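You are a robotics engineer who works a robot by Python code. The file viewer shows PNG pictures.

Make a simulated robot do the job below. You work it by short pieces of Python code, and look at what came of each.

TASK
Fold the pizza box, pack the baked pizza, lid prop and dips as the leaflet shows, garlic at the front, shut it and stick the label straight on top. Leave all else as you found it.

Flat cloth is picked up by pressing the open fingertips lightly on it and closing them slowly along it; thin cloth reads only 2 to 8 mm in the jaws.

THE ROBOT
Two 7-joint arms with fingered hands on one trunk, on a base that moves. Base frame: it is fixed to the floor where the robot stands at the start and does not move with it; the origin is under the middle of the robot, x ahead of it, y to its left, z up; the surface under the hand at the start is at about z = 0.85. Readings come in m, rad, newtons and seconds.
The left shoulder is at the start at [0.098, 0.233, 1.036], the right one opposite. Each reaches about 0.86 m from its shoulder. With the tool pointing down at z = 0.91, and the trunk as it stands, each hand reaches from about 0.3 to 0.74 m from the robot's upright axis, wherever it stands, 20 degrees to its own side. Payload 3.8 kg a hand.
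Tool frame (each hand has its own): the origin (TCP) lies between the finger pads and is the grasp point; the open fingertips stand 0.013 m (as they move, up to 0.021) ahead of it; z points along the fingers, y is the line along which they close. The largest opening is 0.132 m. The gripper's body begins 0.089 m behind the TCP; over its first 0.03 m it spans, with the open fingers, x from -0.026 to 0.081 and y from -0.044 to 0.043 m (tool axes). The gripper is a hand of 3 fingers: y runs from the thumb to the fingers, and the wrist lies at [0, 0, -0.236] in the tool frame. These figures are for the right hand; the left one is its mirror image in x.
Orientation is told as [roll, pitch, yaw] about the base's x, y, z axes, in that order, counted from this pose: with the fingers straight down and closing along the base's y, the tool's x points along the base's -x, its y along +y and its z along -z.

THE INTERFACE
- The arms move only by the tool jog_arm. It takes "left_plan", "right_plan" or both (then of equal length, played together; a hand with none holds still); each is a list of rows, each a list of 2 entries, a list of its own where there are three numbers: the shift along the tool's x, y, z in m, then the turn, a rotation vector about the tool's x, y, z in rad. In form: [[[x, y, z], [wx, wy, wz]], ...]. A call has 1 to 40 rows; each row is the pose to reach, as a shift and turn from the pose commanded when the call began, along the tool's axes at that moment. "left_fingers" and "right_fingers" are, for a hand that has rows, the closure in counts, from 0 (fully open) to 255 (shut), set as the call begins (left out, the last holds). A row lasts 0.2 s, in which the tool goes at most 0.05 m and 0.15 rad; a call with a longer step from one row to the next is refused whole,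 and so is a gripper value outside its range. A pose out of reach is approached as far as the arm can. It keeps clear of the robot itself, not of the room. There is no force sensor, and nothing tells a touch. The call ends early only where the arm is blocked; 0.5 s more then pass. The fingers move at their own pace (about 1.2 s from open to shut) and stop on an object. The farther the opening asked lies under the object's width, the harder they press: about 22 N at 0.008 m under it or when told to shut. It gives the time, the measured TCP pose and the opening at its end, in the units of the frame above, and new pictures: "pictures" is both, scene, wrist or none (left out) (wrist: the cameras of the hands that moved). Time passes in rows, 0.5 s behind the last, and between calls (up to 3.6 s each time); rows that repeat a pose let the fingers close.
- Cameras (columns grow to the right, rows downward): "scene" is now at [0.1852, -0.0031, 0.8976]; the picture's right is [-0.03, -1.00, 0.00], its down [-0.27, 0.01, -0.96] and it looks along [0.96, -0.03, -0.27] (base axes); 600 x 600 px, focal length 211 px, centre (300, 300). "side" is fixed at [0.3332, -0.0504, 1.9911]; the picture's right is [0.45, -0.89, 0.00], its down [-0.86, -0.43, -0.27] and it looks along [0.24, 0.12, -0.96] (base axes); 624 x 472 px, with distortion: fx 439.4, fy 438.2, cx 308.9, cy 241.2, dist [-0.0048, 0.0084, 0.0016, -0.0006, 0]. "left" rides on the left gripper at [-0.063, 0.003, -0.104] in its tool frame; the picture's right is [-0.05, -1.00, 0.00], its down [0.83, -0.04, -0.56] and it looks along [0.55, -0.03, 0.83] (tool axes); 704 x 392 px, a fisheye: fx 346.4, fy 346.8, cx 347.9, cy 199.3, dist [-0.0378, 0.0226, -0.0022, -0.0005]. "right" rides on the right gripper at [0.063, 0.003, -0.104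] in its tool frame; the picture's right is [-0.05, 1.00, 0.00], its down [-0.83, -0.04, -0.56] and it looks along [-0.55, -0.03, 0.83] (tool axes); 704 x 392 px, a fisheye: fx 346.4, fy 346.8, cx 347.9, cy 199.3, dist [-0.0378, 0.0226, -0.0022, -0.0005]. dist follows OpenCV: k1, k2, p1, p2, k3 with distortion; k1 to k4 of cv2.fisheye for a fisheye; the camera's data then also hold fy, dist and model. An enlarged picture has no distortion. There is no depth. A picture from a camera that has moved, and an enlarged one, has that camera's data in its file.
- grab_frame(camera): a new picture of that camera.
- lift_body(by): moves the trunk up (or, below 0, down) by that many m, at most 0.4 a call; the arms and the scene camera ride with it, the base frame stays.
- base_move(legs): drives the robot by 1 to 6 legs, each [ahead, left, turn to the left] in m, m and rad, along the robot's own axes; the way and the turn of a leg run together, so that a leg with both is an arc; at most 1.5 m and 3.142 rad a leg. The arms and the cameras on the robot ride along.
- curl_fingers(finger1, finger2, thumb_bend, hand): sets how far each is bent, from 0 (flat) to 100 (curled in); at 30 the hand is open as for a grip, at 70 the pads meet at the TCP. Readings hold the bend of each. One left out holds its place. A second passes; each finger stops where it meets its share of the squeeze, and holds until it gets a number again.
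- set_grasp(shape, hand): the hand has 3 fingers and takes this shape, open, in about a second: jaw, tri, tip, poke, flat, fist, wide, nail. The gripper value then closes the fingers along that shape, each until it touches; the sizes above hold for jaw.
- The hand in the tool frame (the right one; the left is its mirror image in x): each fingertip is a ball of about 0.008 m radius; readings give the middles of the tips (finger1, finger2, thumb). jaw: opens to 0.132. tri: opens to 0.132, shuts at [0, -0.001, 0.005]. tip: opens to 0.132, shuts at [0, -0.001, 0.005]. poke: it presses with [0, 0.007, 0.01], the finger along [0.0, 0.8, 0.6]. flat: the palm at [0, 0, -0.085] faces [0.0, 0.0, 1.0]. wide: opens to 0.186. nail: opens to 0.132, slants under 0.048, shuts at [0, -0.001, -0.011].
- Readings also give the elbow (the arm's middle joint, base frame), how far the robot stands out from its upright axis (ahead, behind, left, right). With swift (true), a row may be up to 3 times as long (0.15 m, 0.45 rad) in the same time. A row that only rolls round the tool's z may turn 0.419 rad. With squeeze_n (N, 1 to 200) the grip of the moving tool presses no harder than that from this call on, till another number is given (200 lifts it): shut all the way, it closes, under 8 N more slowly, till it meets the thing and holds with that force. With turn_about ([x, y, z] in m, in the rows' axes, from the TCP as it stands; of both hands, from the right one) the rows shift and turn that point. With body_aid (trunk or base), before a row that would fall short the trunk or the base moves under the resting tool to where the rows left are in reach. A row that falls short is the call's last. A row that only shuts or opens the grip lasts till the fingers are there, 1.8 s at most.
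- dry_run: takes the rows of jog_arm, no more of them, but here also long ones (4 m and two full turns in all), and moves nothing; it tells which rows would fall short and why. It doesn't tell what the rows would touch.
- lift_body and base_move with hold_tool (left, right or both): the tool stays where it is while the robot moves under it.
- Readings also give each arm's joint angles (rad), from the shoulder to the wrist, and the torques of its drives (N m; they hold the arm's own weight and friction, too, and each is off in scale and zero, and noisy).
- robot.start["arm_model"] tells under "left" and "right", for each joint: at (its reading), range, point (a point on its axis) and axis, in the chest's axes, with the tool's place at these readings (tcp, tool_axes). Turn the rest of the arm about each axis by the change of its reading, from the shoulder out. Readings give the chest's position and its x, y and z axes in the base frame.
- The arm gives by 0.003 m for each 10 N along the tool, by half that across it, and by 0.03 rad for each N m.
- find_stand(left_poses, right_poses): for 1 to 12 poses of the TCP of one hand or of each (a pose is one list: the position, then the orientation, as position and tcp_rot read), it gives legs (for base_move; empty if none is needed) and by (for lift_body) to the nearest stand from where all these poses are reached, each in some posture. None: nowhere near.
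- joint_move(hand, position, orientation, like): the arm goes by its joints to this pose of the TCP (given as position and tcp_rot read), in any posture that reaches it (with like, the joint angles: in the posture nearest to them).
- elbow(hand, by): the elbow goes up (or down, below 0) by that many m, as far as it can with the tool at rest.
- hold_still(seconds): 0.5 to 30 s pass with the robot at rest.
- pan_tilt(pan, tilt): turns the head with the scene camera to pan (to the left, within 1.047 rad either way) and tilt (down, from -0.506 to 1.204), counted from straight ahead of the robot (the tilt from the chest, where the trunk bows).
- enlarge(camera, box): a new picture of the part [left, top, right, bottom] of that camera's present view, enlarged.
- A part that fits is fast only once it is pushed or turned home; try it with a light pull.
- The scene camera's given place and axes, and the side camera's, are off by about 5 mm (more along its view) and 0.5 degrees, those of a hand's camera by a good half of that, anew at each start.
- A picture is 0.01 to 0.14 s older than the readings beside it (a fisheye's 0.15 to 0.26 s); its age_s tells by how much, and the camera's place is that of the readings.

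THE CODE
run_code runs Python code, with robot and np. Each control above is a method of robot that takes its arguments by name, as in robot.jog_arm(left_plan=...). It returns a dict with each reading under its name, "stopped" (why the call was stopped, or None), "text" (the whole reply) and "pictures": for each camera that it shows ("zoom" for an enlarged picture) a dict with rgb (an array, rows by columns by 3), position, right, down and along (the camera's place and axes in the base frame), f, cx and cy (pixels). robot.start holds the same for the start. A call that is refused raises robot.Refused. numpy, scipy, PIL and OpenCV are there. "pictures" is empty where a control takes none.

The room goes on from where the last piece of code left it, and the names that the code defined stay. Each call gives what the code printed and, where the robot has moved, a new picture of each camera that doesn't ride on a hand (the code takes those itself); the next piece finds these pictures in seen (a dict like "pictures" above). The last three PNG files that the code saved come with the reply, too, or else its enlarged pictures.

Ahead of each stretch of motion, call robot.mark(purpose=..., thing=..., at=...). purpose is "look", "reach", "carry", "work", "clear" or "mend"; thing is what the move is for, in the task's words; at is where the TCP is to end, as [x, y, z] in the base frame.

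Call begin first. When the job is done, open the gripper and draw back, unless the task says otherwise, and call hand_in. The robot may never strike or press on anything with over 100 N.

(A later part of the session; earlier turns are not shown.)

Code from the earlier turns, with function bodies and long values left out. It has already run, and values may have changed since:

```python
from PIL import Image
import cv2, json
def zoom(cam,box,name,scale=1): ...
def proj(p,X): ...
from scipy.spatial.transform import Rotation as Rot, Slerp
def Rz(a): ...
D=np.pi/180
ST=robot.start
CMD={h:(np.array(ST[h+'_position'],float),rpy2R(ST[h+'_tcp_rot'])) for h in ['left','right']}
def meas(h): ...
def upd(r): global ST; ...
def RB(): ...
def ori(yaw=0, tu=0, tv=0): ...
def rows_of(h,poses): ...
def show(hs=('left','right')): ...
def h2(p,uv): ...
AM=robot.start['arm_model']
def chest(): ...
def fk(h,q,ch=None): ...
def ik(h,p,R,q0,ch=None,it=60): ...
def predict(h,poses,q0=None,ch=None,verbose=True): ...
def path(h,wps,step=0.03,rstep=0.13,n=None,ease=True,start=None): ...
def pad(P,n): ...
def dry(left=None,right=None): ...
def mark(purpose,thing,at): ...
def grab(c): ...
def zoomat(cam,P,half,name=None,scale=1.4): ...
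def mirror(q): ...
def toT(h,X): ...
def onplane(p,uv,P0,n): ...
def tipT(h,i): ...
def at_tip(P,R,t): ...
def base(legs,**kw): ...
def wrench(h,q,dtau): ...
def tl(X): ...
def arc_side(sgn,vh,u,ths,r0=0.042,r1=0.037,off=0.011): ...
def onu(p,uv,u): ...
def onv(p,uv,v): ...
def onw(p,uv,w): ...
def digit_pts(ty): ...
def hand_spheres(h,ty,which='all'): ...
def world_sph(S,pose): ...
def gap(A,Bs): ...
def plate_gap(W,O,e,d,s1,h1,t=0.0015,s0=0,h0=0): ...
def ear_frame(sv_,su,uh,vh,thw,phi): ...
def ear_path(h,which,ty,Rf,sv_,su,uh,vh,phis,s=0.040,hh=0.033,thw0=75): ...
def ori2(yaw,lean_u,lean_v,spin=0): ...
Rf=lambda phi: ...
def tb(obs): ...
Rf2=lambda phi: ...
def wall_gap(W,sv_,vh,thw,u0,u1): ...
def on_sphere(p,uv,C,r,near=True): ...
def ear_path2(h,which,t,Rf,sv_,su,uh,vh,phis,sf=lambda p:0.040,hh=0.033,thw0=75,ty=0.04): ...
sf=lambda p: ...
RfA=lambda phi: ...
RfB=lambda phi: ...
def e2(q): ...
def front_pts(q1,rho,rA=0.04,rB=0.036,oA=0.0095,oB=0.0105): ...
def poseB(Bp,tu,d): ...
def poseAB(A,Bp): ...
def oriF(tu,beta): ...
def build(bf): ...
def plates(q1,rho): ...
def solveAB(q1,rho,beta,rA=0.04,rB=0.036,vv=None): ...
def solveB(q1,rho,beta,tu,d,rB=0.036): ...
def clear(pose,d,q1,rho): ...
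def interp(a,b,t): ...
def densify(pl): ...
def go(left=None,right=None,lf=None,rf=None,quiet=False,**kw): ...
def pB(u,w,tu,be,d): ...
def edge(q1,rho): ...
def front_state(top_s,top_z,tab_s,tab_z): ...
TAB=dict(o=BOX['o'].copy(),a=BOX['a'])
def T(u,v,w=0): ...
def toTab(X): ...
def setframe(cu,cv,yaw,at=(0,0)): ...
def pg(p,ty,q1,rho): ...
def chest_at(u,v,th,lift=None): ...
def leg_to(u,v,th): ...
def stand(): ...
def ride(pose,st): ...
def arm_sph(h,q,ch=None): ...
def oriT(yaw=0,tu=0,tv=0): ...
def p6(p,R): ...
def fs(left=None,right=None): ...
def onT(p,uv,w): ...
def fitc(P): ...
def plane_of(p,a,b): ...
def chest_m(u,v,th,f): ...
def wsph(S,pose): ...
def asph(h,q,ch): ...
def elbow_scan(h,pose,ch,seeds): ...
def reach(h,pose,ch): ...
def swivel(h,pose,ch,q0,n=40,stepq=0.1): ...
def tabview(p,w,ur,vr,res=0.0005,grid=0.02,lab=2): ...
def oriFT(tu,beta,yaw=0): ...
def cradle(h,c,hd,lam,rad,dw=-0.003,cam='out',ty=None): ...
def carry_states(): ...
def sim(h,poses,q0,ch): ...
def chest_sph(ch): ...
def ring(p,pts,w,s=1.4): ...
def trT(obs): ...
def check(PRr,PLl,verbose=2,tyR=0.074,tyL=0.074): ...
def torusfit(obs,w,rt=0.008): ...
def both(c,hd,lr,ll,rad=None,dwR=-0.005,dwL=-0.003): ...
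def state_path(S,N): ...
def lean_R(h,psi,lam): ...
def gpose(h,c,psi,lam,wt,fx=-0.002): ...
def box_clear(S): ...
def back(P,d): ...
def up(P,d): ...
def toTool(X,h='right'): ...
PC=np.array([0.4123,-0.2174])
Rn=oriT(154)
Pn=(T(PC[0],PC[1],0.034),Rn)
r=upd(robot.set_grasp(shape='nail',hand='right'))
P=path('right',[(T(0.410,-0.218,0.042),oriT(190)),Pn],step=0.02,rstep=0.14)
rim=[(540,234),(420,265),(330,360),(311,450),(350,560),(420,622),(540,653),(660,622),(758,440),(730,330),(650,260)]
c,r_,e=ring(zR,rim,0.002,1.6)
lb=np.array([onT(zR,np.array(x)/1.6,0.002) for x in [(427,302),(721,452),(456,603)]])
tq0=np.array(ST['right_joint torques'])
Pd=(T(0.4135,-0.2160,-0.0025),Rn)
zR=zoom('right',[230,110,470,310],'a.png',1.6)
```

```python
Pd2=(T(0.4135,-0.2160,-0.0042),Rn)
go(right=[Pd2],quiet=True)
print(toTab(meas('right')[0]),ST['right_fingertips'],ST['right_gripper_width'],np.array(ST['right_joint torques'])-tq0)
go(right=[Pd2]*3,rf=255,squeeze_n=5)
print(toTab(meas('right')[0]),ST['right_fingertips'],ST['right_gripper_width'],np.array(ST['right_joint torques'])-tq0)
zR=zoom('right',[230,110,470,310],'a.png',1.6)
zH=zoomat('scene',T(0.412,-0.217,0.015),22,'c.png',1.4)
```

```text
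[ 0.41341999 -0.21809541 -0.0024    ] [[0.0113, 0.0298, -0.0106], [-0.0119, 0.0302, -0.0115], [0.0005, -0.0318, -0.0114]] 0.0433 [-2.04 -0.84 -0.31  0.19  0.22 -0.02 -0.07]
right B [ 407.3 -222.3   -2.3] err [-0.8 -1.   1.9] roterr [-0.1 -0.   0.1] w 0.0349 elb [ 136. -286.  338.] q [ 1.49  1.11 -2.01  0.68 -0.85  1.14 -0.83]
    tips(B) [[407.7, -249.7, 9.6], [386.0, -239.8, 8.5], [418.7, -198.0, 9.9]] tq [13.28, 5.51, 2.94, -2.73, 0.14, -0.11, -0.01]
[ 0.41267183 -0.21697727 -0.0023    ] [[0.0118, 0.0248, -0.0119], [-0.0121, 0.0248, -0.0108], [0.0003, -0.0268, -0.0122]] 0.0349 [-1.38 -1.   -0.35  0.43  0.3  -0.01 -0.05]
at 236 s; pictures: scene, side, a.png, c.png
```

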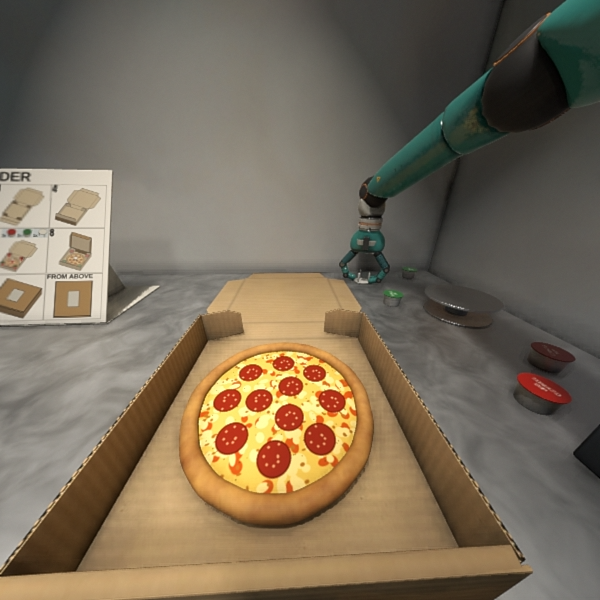

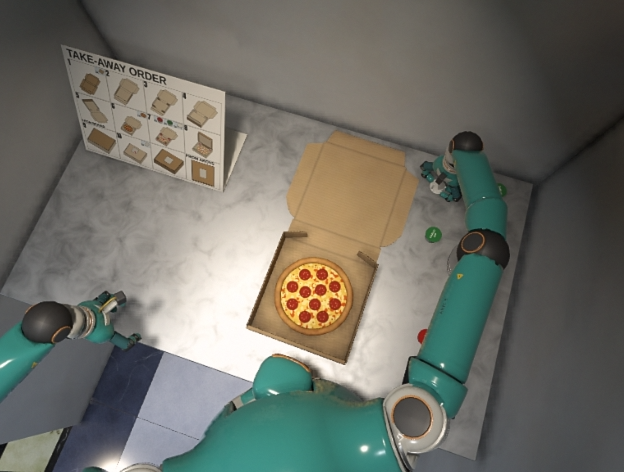

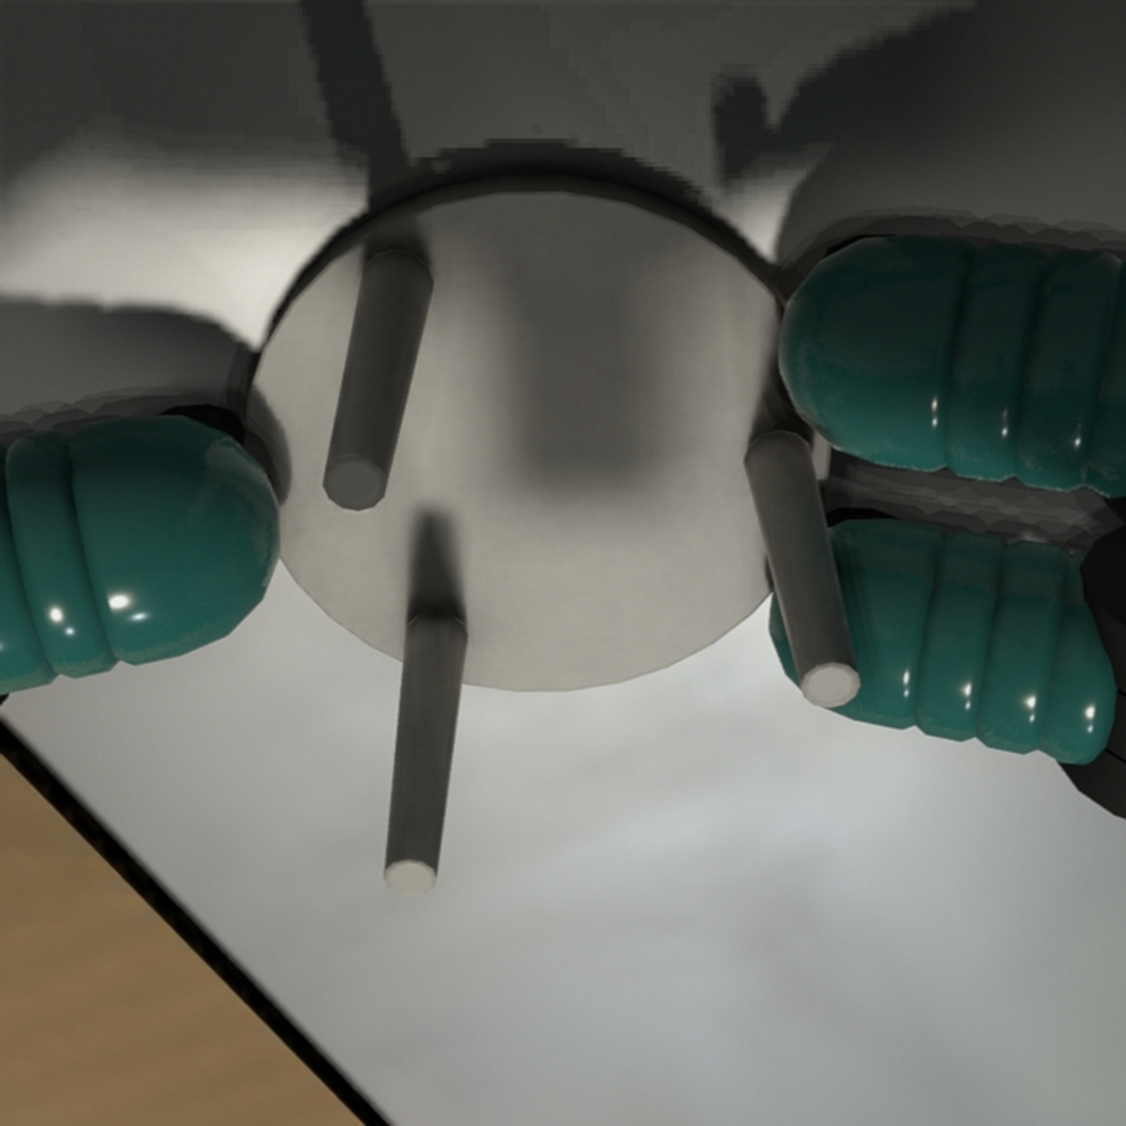

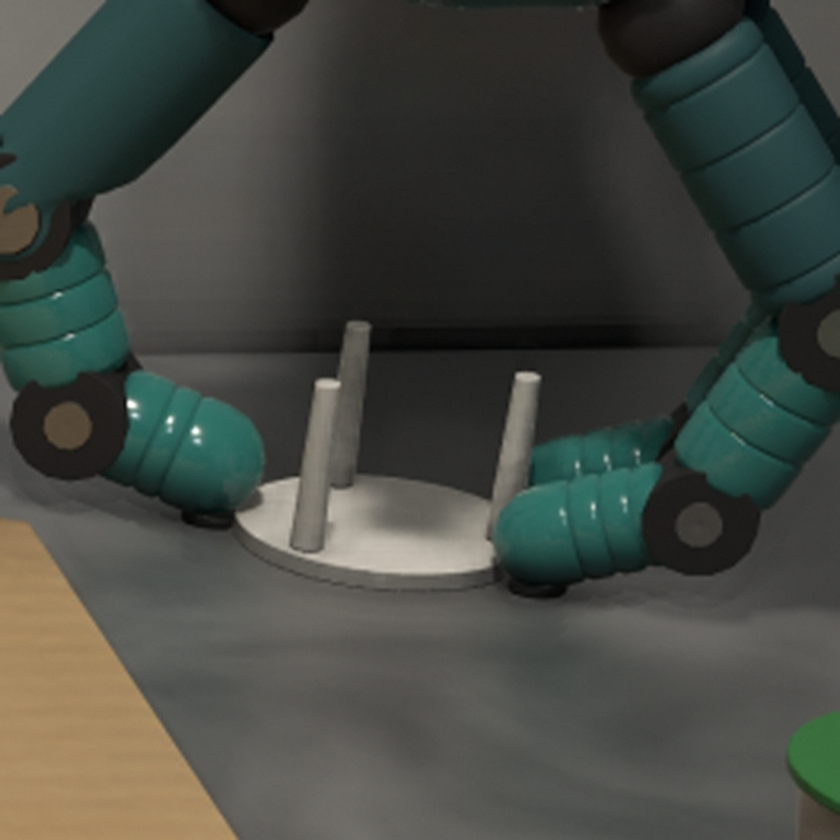

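```python
mark('carry','lid prop',T(0.4135,-0.216,0.02))
go(right=[up(Pd2,d) for d in (0.004,0.010,0.018)])
print(toTab(meas('right')[0]),ST['right_fingertips'],ST['right_gripper_width'])
zR=zoom('right',[230,110,470,310],'a.png',1.6)
zH=zoomat('scene',T(0.412,-0.217,0.02),22,'c.png',1.4)
```

```text
right B [ 407.4 -222.5   14.5] err [-0.7 -1.2  0.7] roterr [ 0.  -0.1  0.1] w 0.0347 elb [ 137. -293.  351.] q [ 1.53  1.14 -2.02  0.72 -0.87  1.16 -0.81]
    tips(B) [[407.8, -250.0, 26.4], [386.4, -240.7, 24.0], [418.8, -198.3, 26.7]] tq [14.34, 6.74, 3.16, -3.32, -0.05, 0.07, 0.0]
[ 0.41274228 -0.21718949  0.0145    ] [[0.0118, 0.0248, -0.0119], [-0.0115, 0.0253, -0.0095], [0.0003, -0.0268, -0.0122]] 0.0347
at 237 s; pictures: scene, side, a.png, c.png
```

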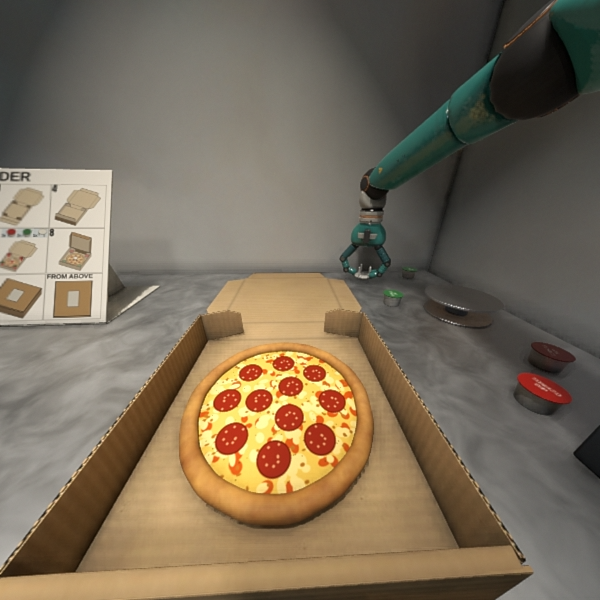

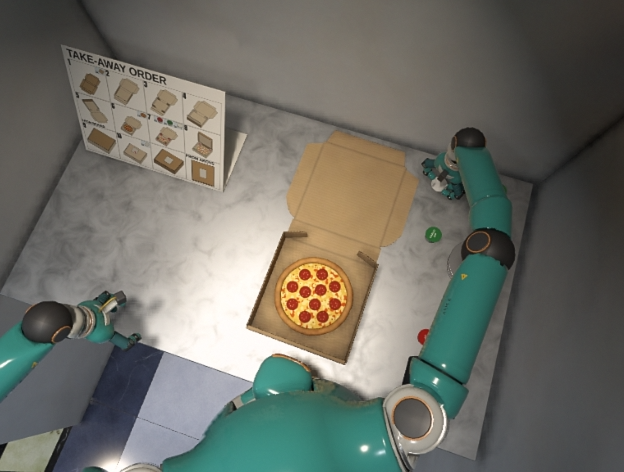

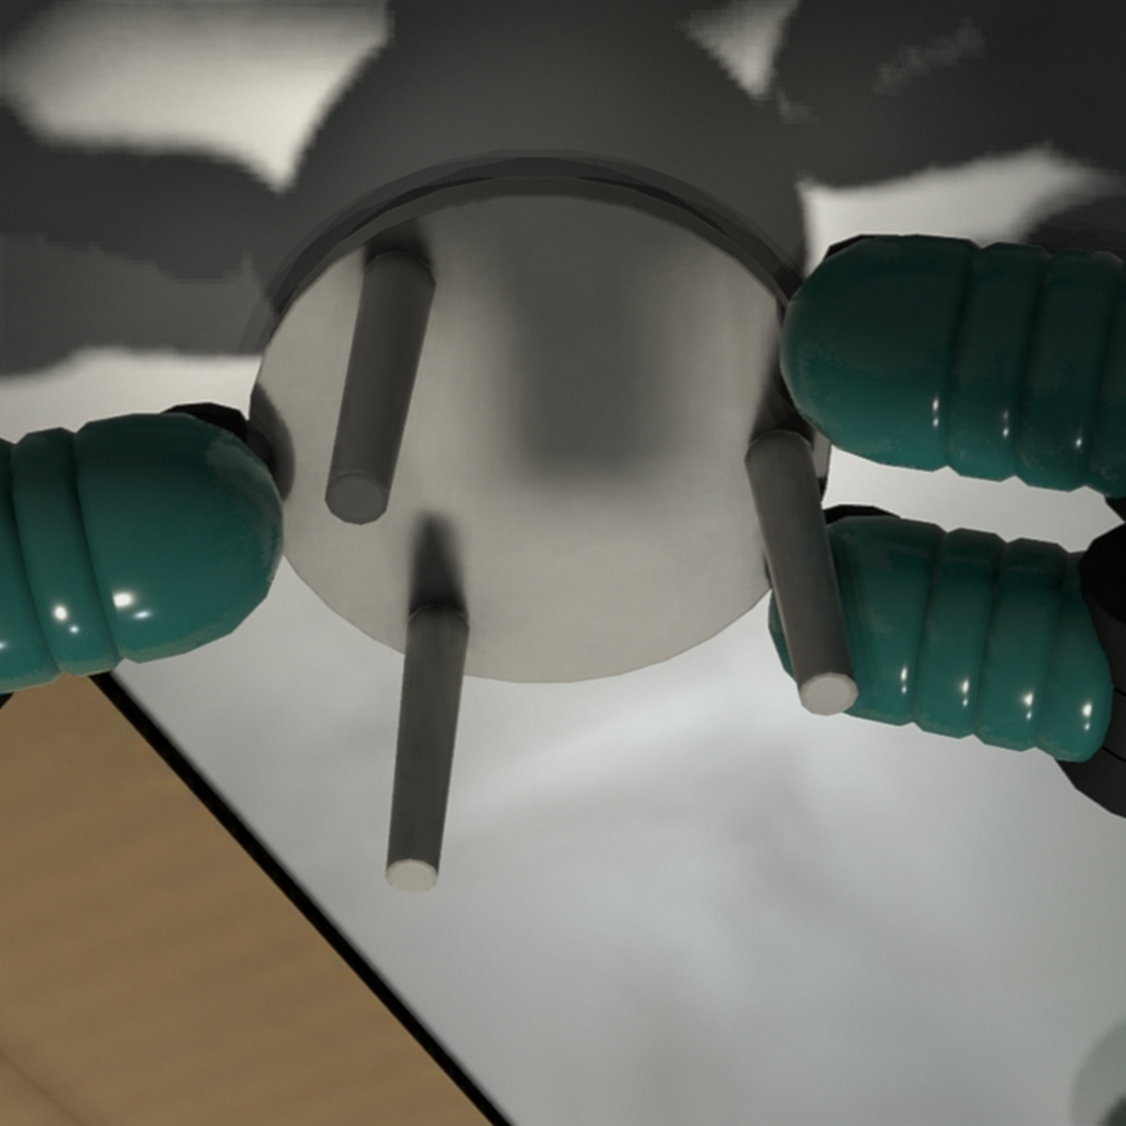

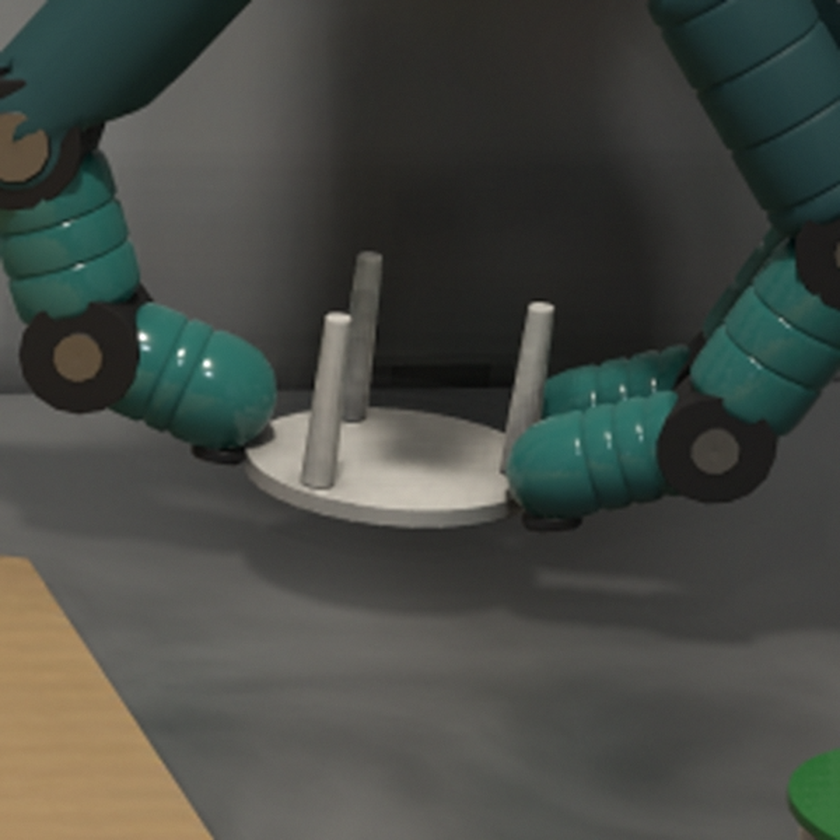

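```python
zR0=zR
zR=zoom('right',[230,110,470,310],'a.png',1.6)
print(np.abs(zR['rgb'].astype(int)-zR0['rgb']).mean())
zH=zoomat('scene',T(0.412,-0.217,0.02),18,'c.png',1.4)
AMl=robot.start['arm_model']
print(AM['left']['range'],AM['right']['range'])
ch=chest()
for h in ('left','right'): print(h,reach(h,CMD[h],ch))
print(toTab(grab('scene')['position']))
```

```text
9.714877378185262
[[-1.15192, 2.96706], [-0.40143, 2.56563], [-2.56563, 2.56563], [0.03491, 2.51327], [-2.86234, 2.86234], [-2.00713, 2.00713], [-3.00197, 3.00197]] [[-1.15192, 2.96706], [-0.40143, 2.56563], [-2.56563, 2.56563], [0.03491, 2.51327], [-2.86234, 2.86234], [-2.00713, 2.00713], [-3.00197, 3.00197]]
left (0.32684397784472397, array([-0.44419347,  0.16038245,  0.35697745]), array([-0.23024147,  0.40316458,  0.40289442]))
right (0.6100161789725599, array([-0.18691847, -0.22741906,  0.35697745]), array([ 0.4135, -0.216 ,  0.2498]))
[-0.15295539  0.00496664  0.2153    ]
at 237 s; pictures: a.png, c.png
```

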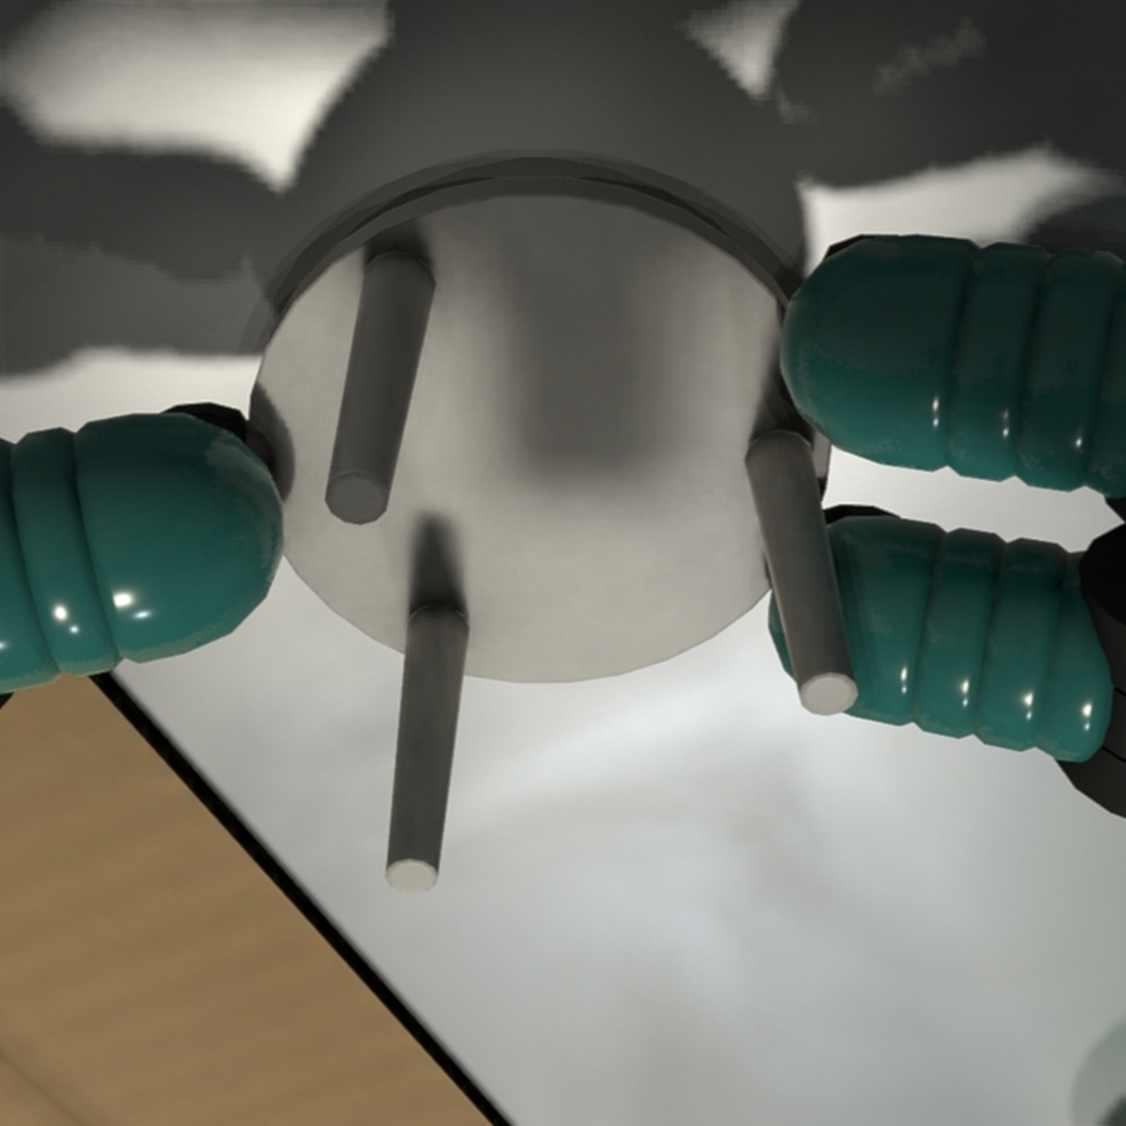

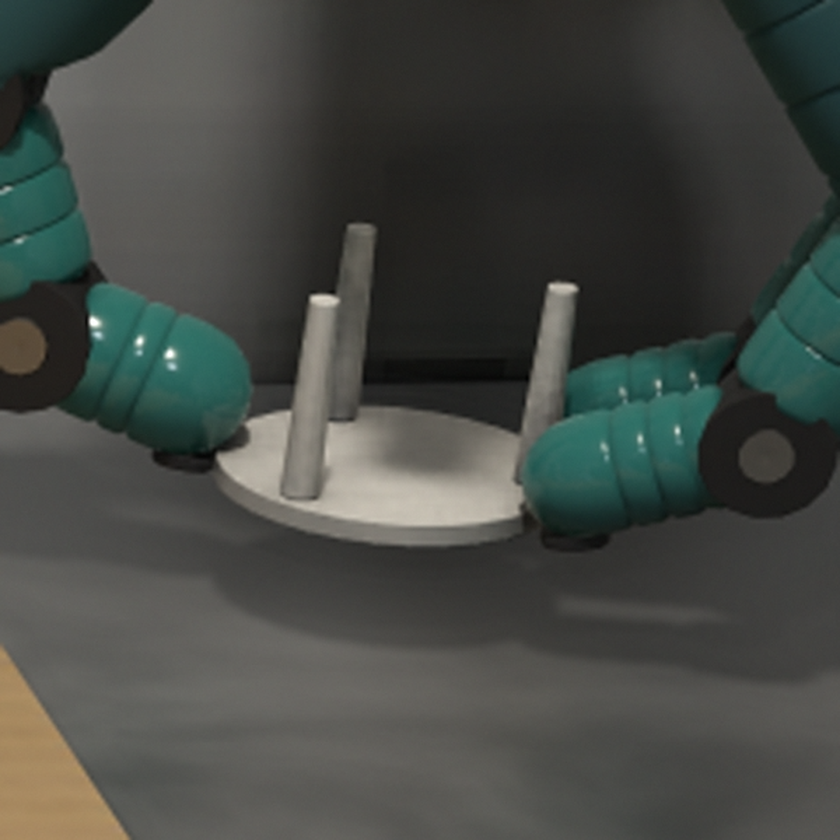

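```python
def vT(x): return Rz(TAB['a'])@np.array(x,float)
def frame_zy(z,y):
    z=np.array(z,float);z/=np.linalg.norm(z);y=np.array(y,float);y=y-z*(y@z);y/=np.linalg.norm(y);return np.c_[np.cross(y,z),y,z]
az,el=135*D,20*D
a_=vT([np.cos(az)*np.cos(el),np.sin(az)*np.cos(el),np.sin(el)])
Hh=T(0.06,0.22,0.19)
RRh=frame_zy(a_,vT([np.cos(225*D),np.sin(225*D),0]));RLh=frame_zy(-a_,[0,0,-1])
PRh=(Hh+0.0028*a_,RRh);PLh=(Hh-0.0028*a_,RLh)
def wpose(W,R): return (np.array(W)+0.236*R[:,2],R)
S_=Slerp([0,1],Rot.from_matrix([Rn,RRh]))
W0=CMD['right'][0]-0.236*Rn[:,2];W1=PRh[0]-0.236*a_
wps=[up(CMD['right'],0.03)]
for t,r,dz in [(0.25,0.12,0.085),(0.5,0.4,0.095),(0.78,0.75,0.055)]:
    wps.append(wpose(W0+(W1-W0)*t+np.array([0,0,dz]),S_(r).as_matrix()))
PRr=path('right',wps+[PRh],step=0.04,rstep=0.12)
PLl=path('left',[back(PLh,0.05)],n=len(PRr))
print(len(PRr),[list(toTab(p[0]).round(3)) for p in PRr[::2]])
check(PRr,PLl,2,0.026,0.03)
dry(left=PLl,right=PRr)
mark('mend','lid prop',PLh[0])
r=upd(robot.set_grasp(shape='nail',hand='left'));print(ST['left_fingertips'],ST['right_fingertips'],ST['right_gripper_width'],ST['time'])
zR=zoom('right',[230,110,470,310],'a.png',1.6)
```

```text
22 [[0.414, -0.216, 0.043], [0.391, -0.191, 0.058], [0.338, -0.132, 0.067], [0.287, -0.079, 0.079], [0.231, -0.023, 0.092], [0.18, 0.032, 0.108], [0.136, 0.084, 0.13], [0.101, 0.129, 0.152], [0.08, 0.164, 0.168], [0.067, 0.191, 0.179], [0.06, 0.213, 0.188]]
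0 R e0.000 d0.606 [ 0.136 -0.284  0.368] [ 1.6  1.2 -2.   0.8 -0.9  1.2 -0.8] | L e0.000 d0.335 [-0.51  0.47  0.43] [ 1.6  1.7 -1.4  2.2 -1.2  1.3 -1.9] gap 0.547 body 0.178 minv -0.337
2 R e0.000 d0.599 [ 0.135 -0.288  0.38 ] [ 1.6  1.2 -2.   0.8 -0.9  1.3 -0.8] | L e0.000 d0.352 [-0.5   0.47  0.43] [ 1.6  1.6 -1.4  2.1 -1.2  1.2 -1.8] gap 0.544 body 0.180 minv -0.340
4 R e0.000 d0.568 [ 0.129 -0.296  0.403] [ 1.7  1.2 -2.   1.1 -0.8  1.2 -0.6] | L e0.000 d0.368 [-0.49  0.48  0.42] [ 1.6  1.6 -1.4  2.1 -1.1  1.2 -1.8] gap 0.535 body 0.182 minv -0.348
6 R e0.000 d0.552 [ 0.129 -0.295  0.407] [ 1.7  1.2 -2.   1.2 -0.7  1.3 -0.5] | L e0.000 d0.384 [-0.48  0.48  0.42] [ 1.6  1.5 -1.4  2.  -1.   1.2 -1.7] gap 0.521 body 0.185 minv -0.347
8 R e0.000 d0.539 [ 0.131 -0.291  0.402] [ 1.7  1.2 -1.9  1.3 -0.6  1.3 -0.4] | L e0.000 d0.397 [-0.46  0.48  0.41] [ 1.6  1.5 -1.4  2.  -0.9  1.1 -1.6] gap 0.455 body 0.191 minv -0.344
10 R e0.000 d0.530 [ 0.134 -0.283  0.389] [ 1.7  1.2 -1.8  1.3 -0.4  1.2 -0.4] | L e0.000 d0.407 [-0.45  0.48  0.4 ] [ 1.5  1.5 -1.4  1.9 -0.8  1.  -1.6] gap 0.353 body 0.201 minv -0.335
12 R e0.000 d0.525 [ 0.138 -0.272  0.368] [ 1.6  1.1 -1.7  1.4 -0.2  1.2 -0.4] | L e0.000 d0.413 [-0.44  0.49  0.39] [ 1.5  1.4 -1.4  1.9 -0.7  0.9 -1.5] gap 0.258 body 0.204 minv -0.324
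14 R e0.000 d0.523 [ 0.141 -0.258  0.342] [ 1.5  1.1 -1.6  1.4 -0.   1.2 -0.4] | L e0.000 d0.415 [-0.44  0.49  0.38] [ 1.5  1.4 -1.3  1.9 -0.6  0.8 -1.4] gap 0.176 body 0.203 minv -0.310
16 R e0.000 d0.529 [ 0.141 -0.24   0.31 ] [ 1.4  1.  -1.6  1.4  0.1  1.2 -0.5] | L e0.000 d0.414 [-0.43  0.49  0.37] [ 1.4  1.4 -1.3  1.9 -0.6  0.7 -1.4] gap 0.116 body 0.198 minv -0.293
18 R e0.000 d0.538 [ 0.136 -0.222  0.277] [ 1.3  0.9 -1.5  1.3  0.2  1.2 -0.5] | L e0.000 d0.412 [-0.42  0.49  0.36] [ 1.4  1.3 -1.3  1.9 -0.5  0.6 -1.3] gap 0.073 body 0.189 minv -0.280
20 R e0.000 d0.548 [ 0.127 -0.203  0.246] [ 1.3  0.8 -1.4  1.2  0.3  1.2 -0.6] | L e0.000 d0.409 [-0.41  0.49  0.35] [ 1.4  1.3 -1.3  1.9 -0.5  0.5 -1.3] gap 0.040 body 0.180 minv -0.273
21 R e0.000 d0.555 [ 0.121 -0.192  0.231] [ 1.2  0.7 -1.4  1.2  0.4  1.3 -0.6] | L e0.000 d0.408 [-0.41  0.49  0.35] [ 1.4  1.3 -1.3  1.9 -0.4  0.4 -1.3] gap 0.024 body 0.174 minv -0.269
dry: every row is in reach
[[-0.0118, 0.073, 0.0063], [0.0115, 0.0729, 0.0054], [0.0003, -0.0725, 0.0051]] [[0.0118, 0.0248, -0.0119], [-0.0115, 0.0253, -0.0095], [0.0003, -0.0268, -0.0122]] 0.0347 237.6
at 238 s; pictures: scene, side, a.png
```

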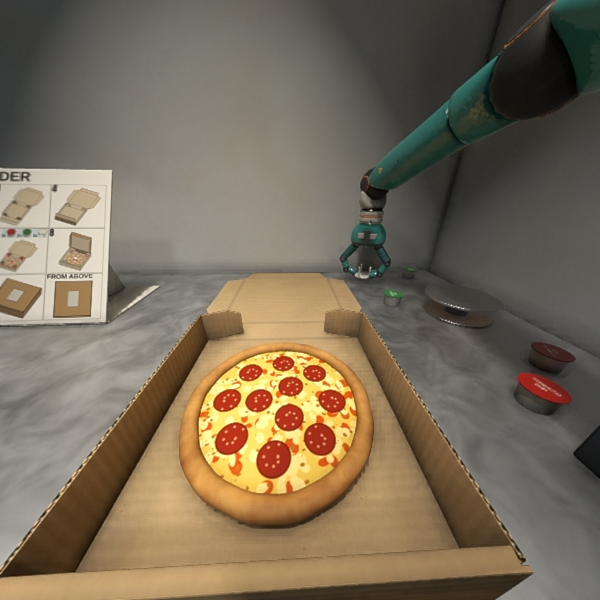

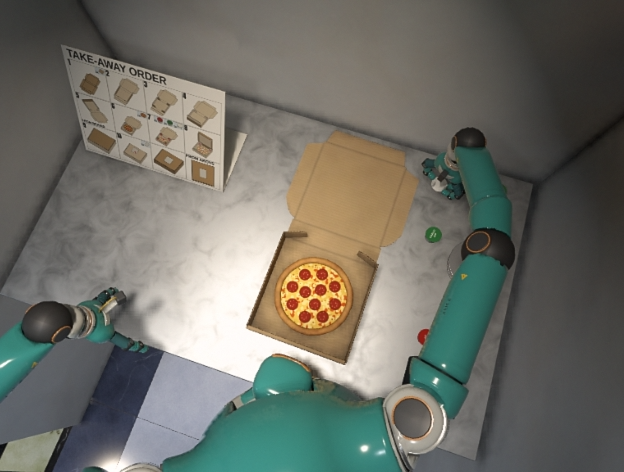

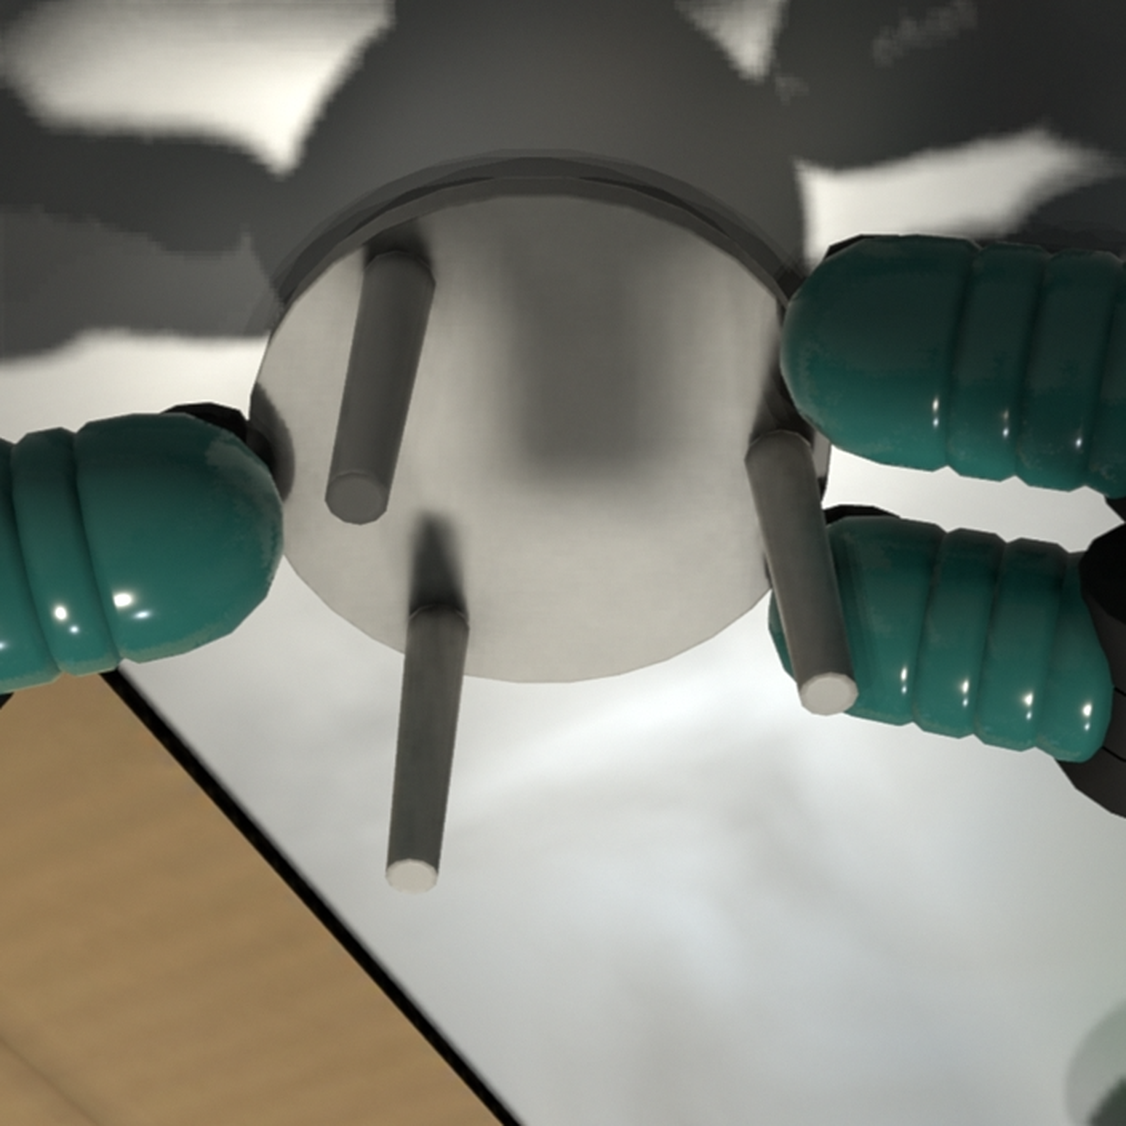

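```python
mark('mend','lid prop',PRh[0])
PLl=path('left',[back(PLh,0.09),back(PLh,0.03)],n=len(PRr))
go(left=PLl,right=PRr,lf=165)
print(ST['left_fingertips'],ST['right_fingertips'],ST['right_gripper_width'])
zR=zoom('right',[230,110,470,310],'a.png',1.3)
zL=zoom('left',[230,70,470,290],'b.png',1.3)
zH=zoomat('scene',Hh,45,'c.png',1.4)
```

```text
left B [ 26.4 223.7 198.3] err [ 0.1 -0.5 -1. ] roterr [-0.1  0.1  0.1] w 0.0483 elb [-411.  461.  352.] q [ 1.43  1.22 -1.4   1.92 -0.36  0.37 -1.34]
    tips(B) [[19.4, 246.6, 172.8], [2.8, 229.4, 172.8], [26.5, 224.1, 233.7]] tq [15.14, 4.78, 5.03, 3.19, -0.16, -0.26, -0.2]
right B [ 41.9 206.5 192.8] err [-1.  -1.9  1.8] roterr [ 0.3 -0.1  0.1] w 0.035 elb [ 118. -203.  236.] q [ 1.24  0.75 -1.42  1.21  0.4   1.26 -0.61]
    tips(B) [[30.0, 183.7, 177.5], [35.2, 177.9, 200.4], [68.6, 218.1, 188.5]] tq [15.63, 5.27, 6.17, 0.89, 0.69, 0.36, 0.06]
[[-0.0118, 0.0311, -0.0109], [0.0121, 0.0312, -0.011], [-0.0002, -0.0332, -0.0123]] [[0.0118, 0.0248, -0.0119], [-0.0124, 0.0253, -0.0113], [0.0003, -0.0268, -0.0122]] 0.035
at 243 s; pictures: scene, side, a.png, b.png, c.png
```

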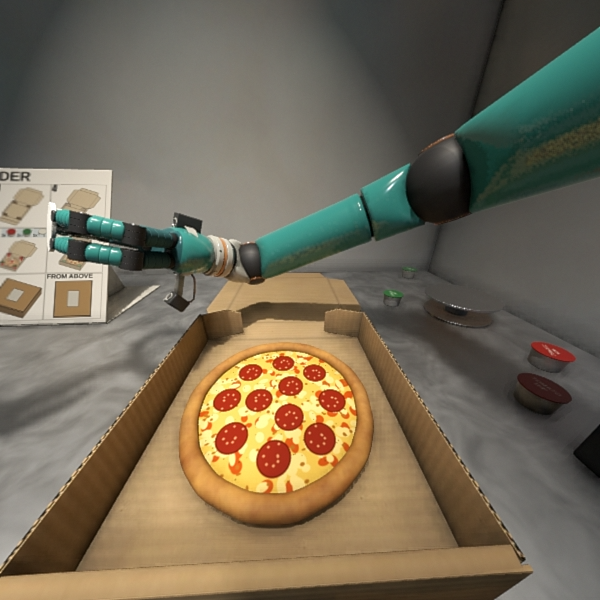

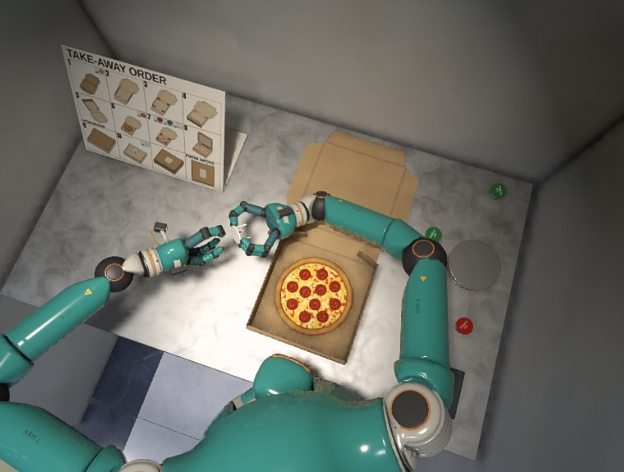

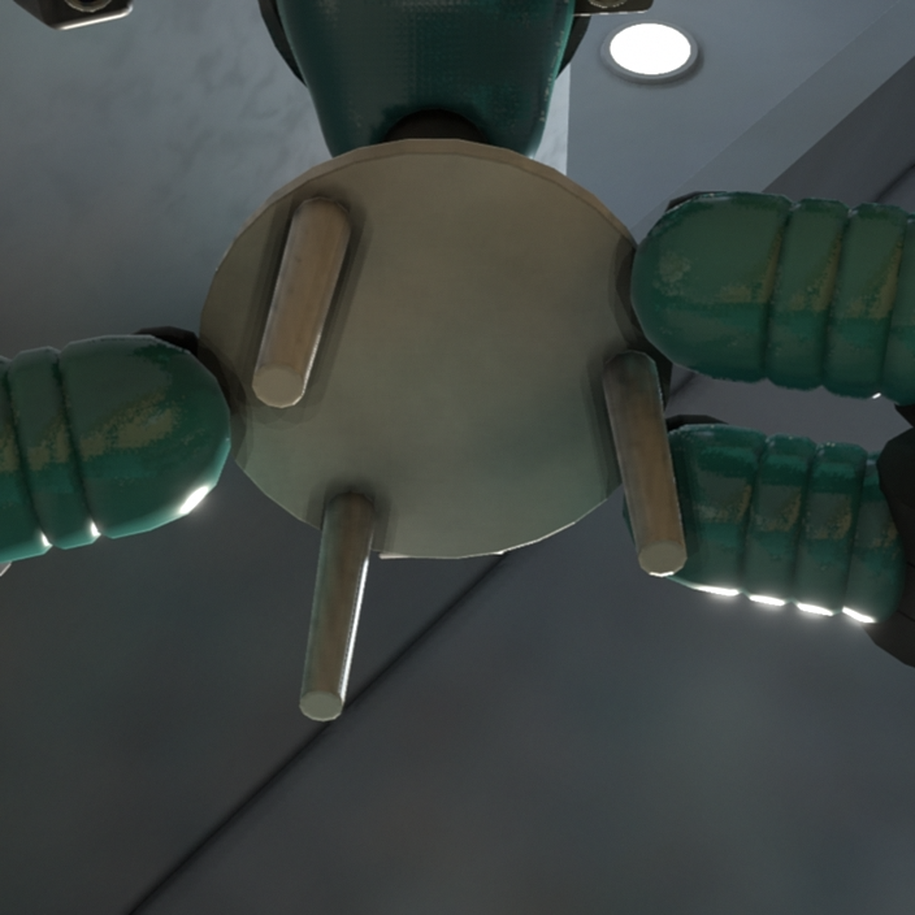

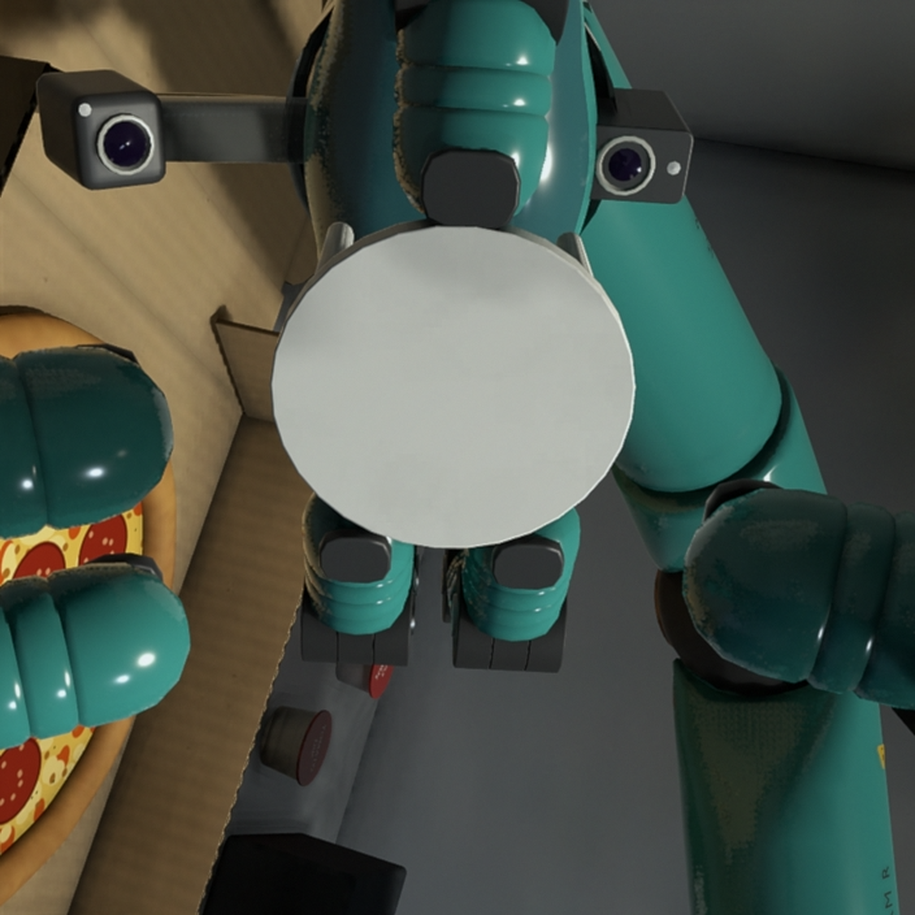

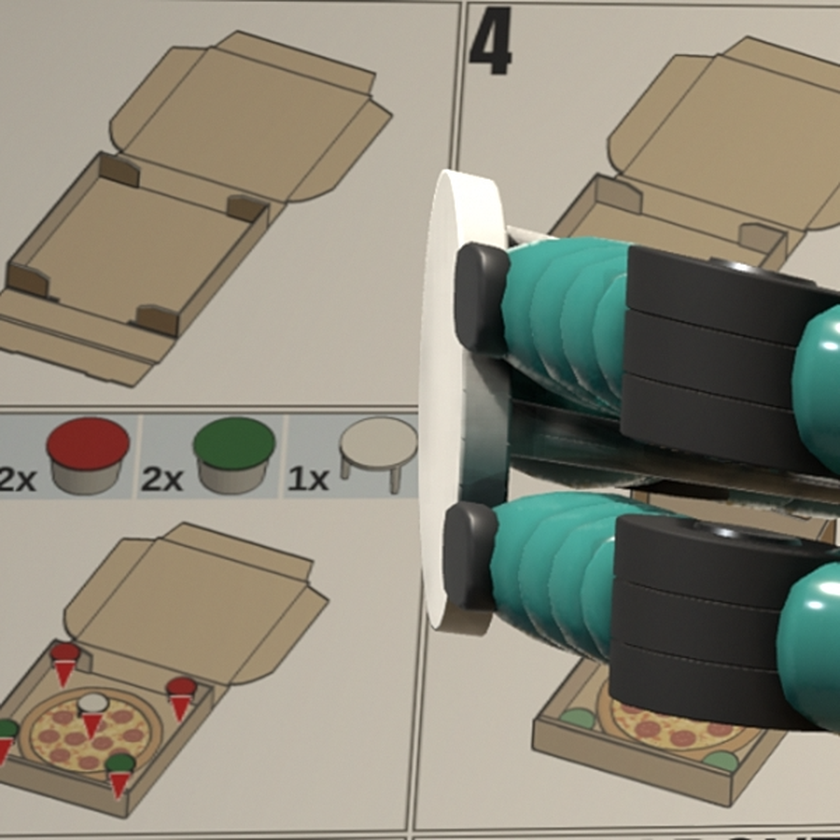

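```python
from scipy.optimize import least_squares
def disc_edge(z,seed,thr=40):
    g=cv2.GaussianBlur(z['rgb'],(3,3),0).astype(np.float32);ref=g[seed[1],seed[0]]
    pts=[]
    for th in np.arange(0,360,6)*D:
        rr=np.arange(0,330,0.25);x=seed[0]+rr*np.cos(th);y=seed[1]+rr*np.sin(th)
        v=cv2.remap(g,x[None].astype(np.float32),y[None].astype(np.float32),cv2.INTER_LINEAR)[0]
        d=np.abs(v-ref).max(1);k=np.argmax(d>thr)
        if k>0: pts.append((x[k],y[k]))
    return np.array(pts)
def fit_disc(z,pts,c0,n0,r=None):
    e1=np.cross(n0,[0,0,1.]);e1/=np.linalg.norm(e1);e2=np.cross(n0,e1)
    def res(x):
        n=n0+x[3]*e1+x[4]*e2;n=n/np.linalg.norm(n)
        return np.r_[[np.linalg.norm(onplane(z,uv,x[:3],n)-x[:3])-r for uv in pts],0.002*x[3:5]]
    s=least_squares(res,np.r_[c0,0,0],loss='soft_l1',f_scale=0.0002)
    n=n0+s.x[3]*e1+s.x[4]*e2
    return s.x[:3],n/np.linalg.norm(n),np.median(np.abs(s.fun))
pts=disc_edge(zL,(350,300),60)
for r_ in (0.0225,0.023):
    c,n,e=fit_disc(zL,pts,Hh,a_,r_);print(r_,'L',toTool(c,'left').round(4),(meas('left')[1].T@n).round(3),'R',toTool(c,'right').round(4),e)
# the same face from the right hand's camera (inner face)
pr=np.array([(430,153),(330,172),(250,240),(205,330),(243,470),(300,525),(430,557),(520,548),(600,503),(625,250),(540,180)])/1.3
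for r_ in (0.0225,0.023):
    c,n,e=fit_disc(zR,pr,Hh,a_,r_);print(r_,'R',toTool(c,'right').round(4),(meas('right')[1].T@n).round(3),'L',toTool(c,'left').round(4),e)
print(toTool(meas('right')[0],'left'))
zS=zoomat('side',Hh,40,'a.png',1.6)
```

```text
0.0225 L [ 0.0057 -0.0021  0.0287] [ 0.023 -0.024 -0.999] R [ 0.0005  0.0039 -0.0052] 4.77370528154076e-05
0.023 L [ 0.0072 -0.0022  0.0316] [ 0.024 -0.024 -0.999] R [ 0.0004  0.0055 -0.0081] 4.7994653752793194e-05
0.0225 R [ 0.0011 -0.0015 -0.0042] [-0.065  0.016  0.998] L [ 0.0002 -0.0016  0.0278] 0.00011383308127276004
0.023 R [-0.0003 -0.0016 -0.002 ] [-0.066  0.016  0.998] L [ 0.0001 -0.003   0.0255] 0.00011481178832862399
[ 0.0017658  -0.00269887  0.02352973]
at 243 s; pictures: a.png
```

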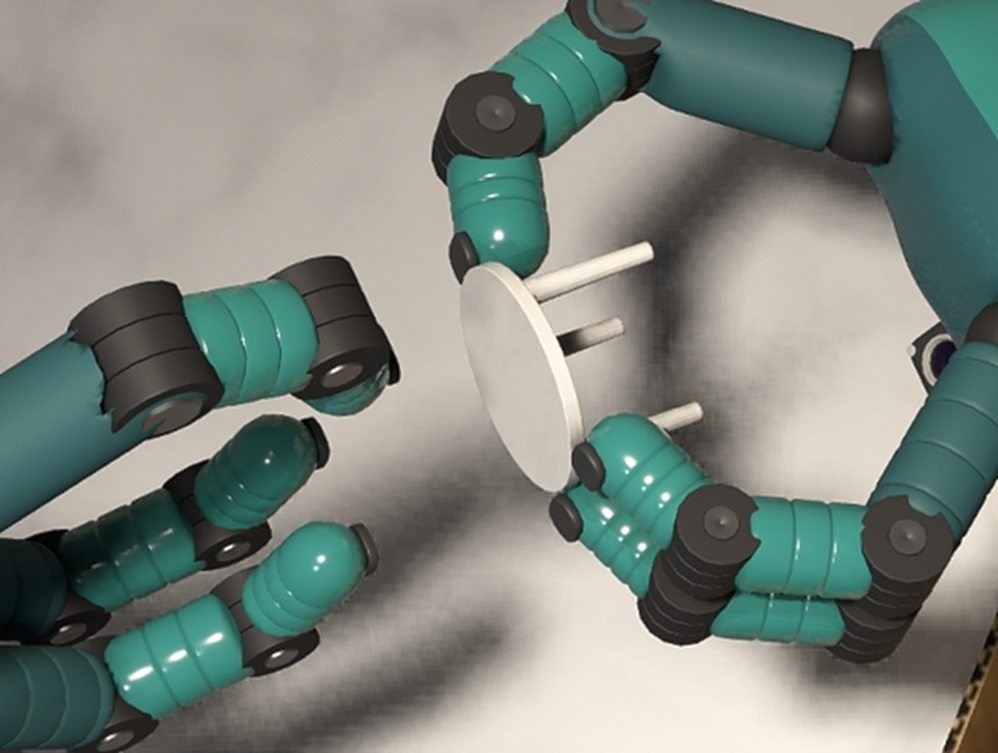

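```python
def tmove(h,d,w=(0,0,0)):
    p,R=CMD[h];return (p+R@np.array(d,float),R@Rot.from_rotvec(w).as_matrix())
def ov(z,h,name,scale=1.3,extra=None):
    im=np.ascontiguousarray(cv2.resize(z['rgb'],None,fx=scale,fy=scale,interpolation=cv2.INTER_CUBIC))
    for hh in ([h] if isinstance(h,str) else h):
        p,R=meas(hh)
        for t in ST[hh+'_fingertips']:
            X=p+R@np.array(t);d=X-np.array(z['position']);d/=np.linalg.norm(d);e1=np.cross(d,[0,0,1.]);e1/=np.linalg.norm(e1);e2=np.cross(d,e1)
            q=proj(z,np.array([X+0.008*(np.cos(a)*e1+np.sin(a)*e2) for a in np.arange(0,360,10)*D]))*scale
            for x,y in q: cv2.circle(im,(int(x),int(y)),1,(255,255,0),-1)
    if extra is not None:
        for x,y in proj(z,np.array(extra))*scale: cv2.circle(im,(int(x),int(y)),1,(255,0,255),-1)
    Image.fromarray(im).save(name)
mark('mend','lid prop',PLh[0])
P=tmove('left',[0.002,-0.0025,0.023],[-0.035,-0.02,0])
go(left=path('left',[P],step=0.008),lf=168)
print(ST['left_fingertips'],toTool(meas('right')[0],'left'))
zL=zoom('left',[230,100,480,310],'b.png',1.3);ov(zL,'left','b.png')
zH=zoomat('scene',Hh,50,'c.png',1.6)
zS=zoomat('side',Hh,26,'a.png',1.6)
```

```text
left B [ 40.1 206.  192.5] err [-1.1 -1.2 -1.3] roterr [-0.1 -0.1 -0. ] w 0.0435 elb [-391.  456.  365.] q [ 1.52  1.17 -1.49  1.93 -0.41  0.28 -1.26]
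    tips(B) [[32.2, 229.3, 169.4], [15.7, 211.9, 168.5], [40.0, 204.5, 227.3]] tq [16.01, 4.22, 4.9, 2.88, -0.2, -0.27, -0.18]
[[-0.0116, 0.0296, -0.0114], [0.0124, 0.0304, -0.0114], [0.0009, -0.0327, -0.0121]] [-0.00170141 -0.00045199  0.00088933]
at 244 s; pictures: scene, side, b.png, c.png, a.png
```

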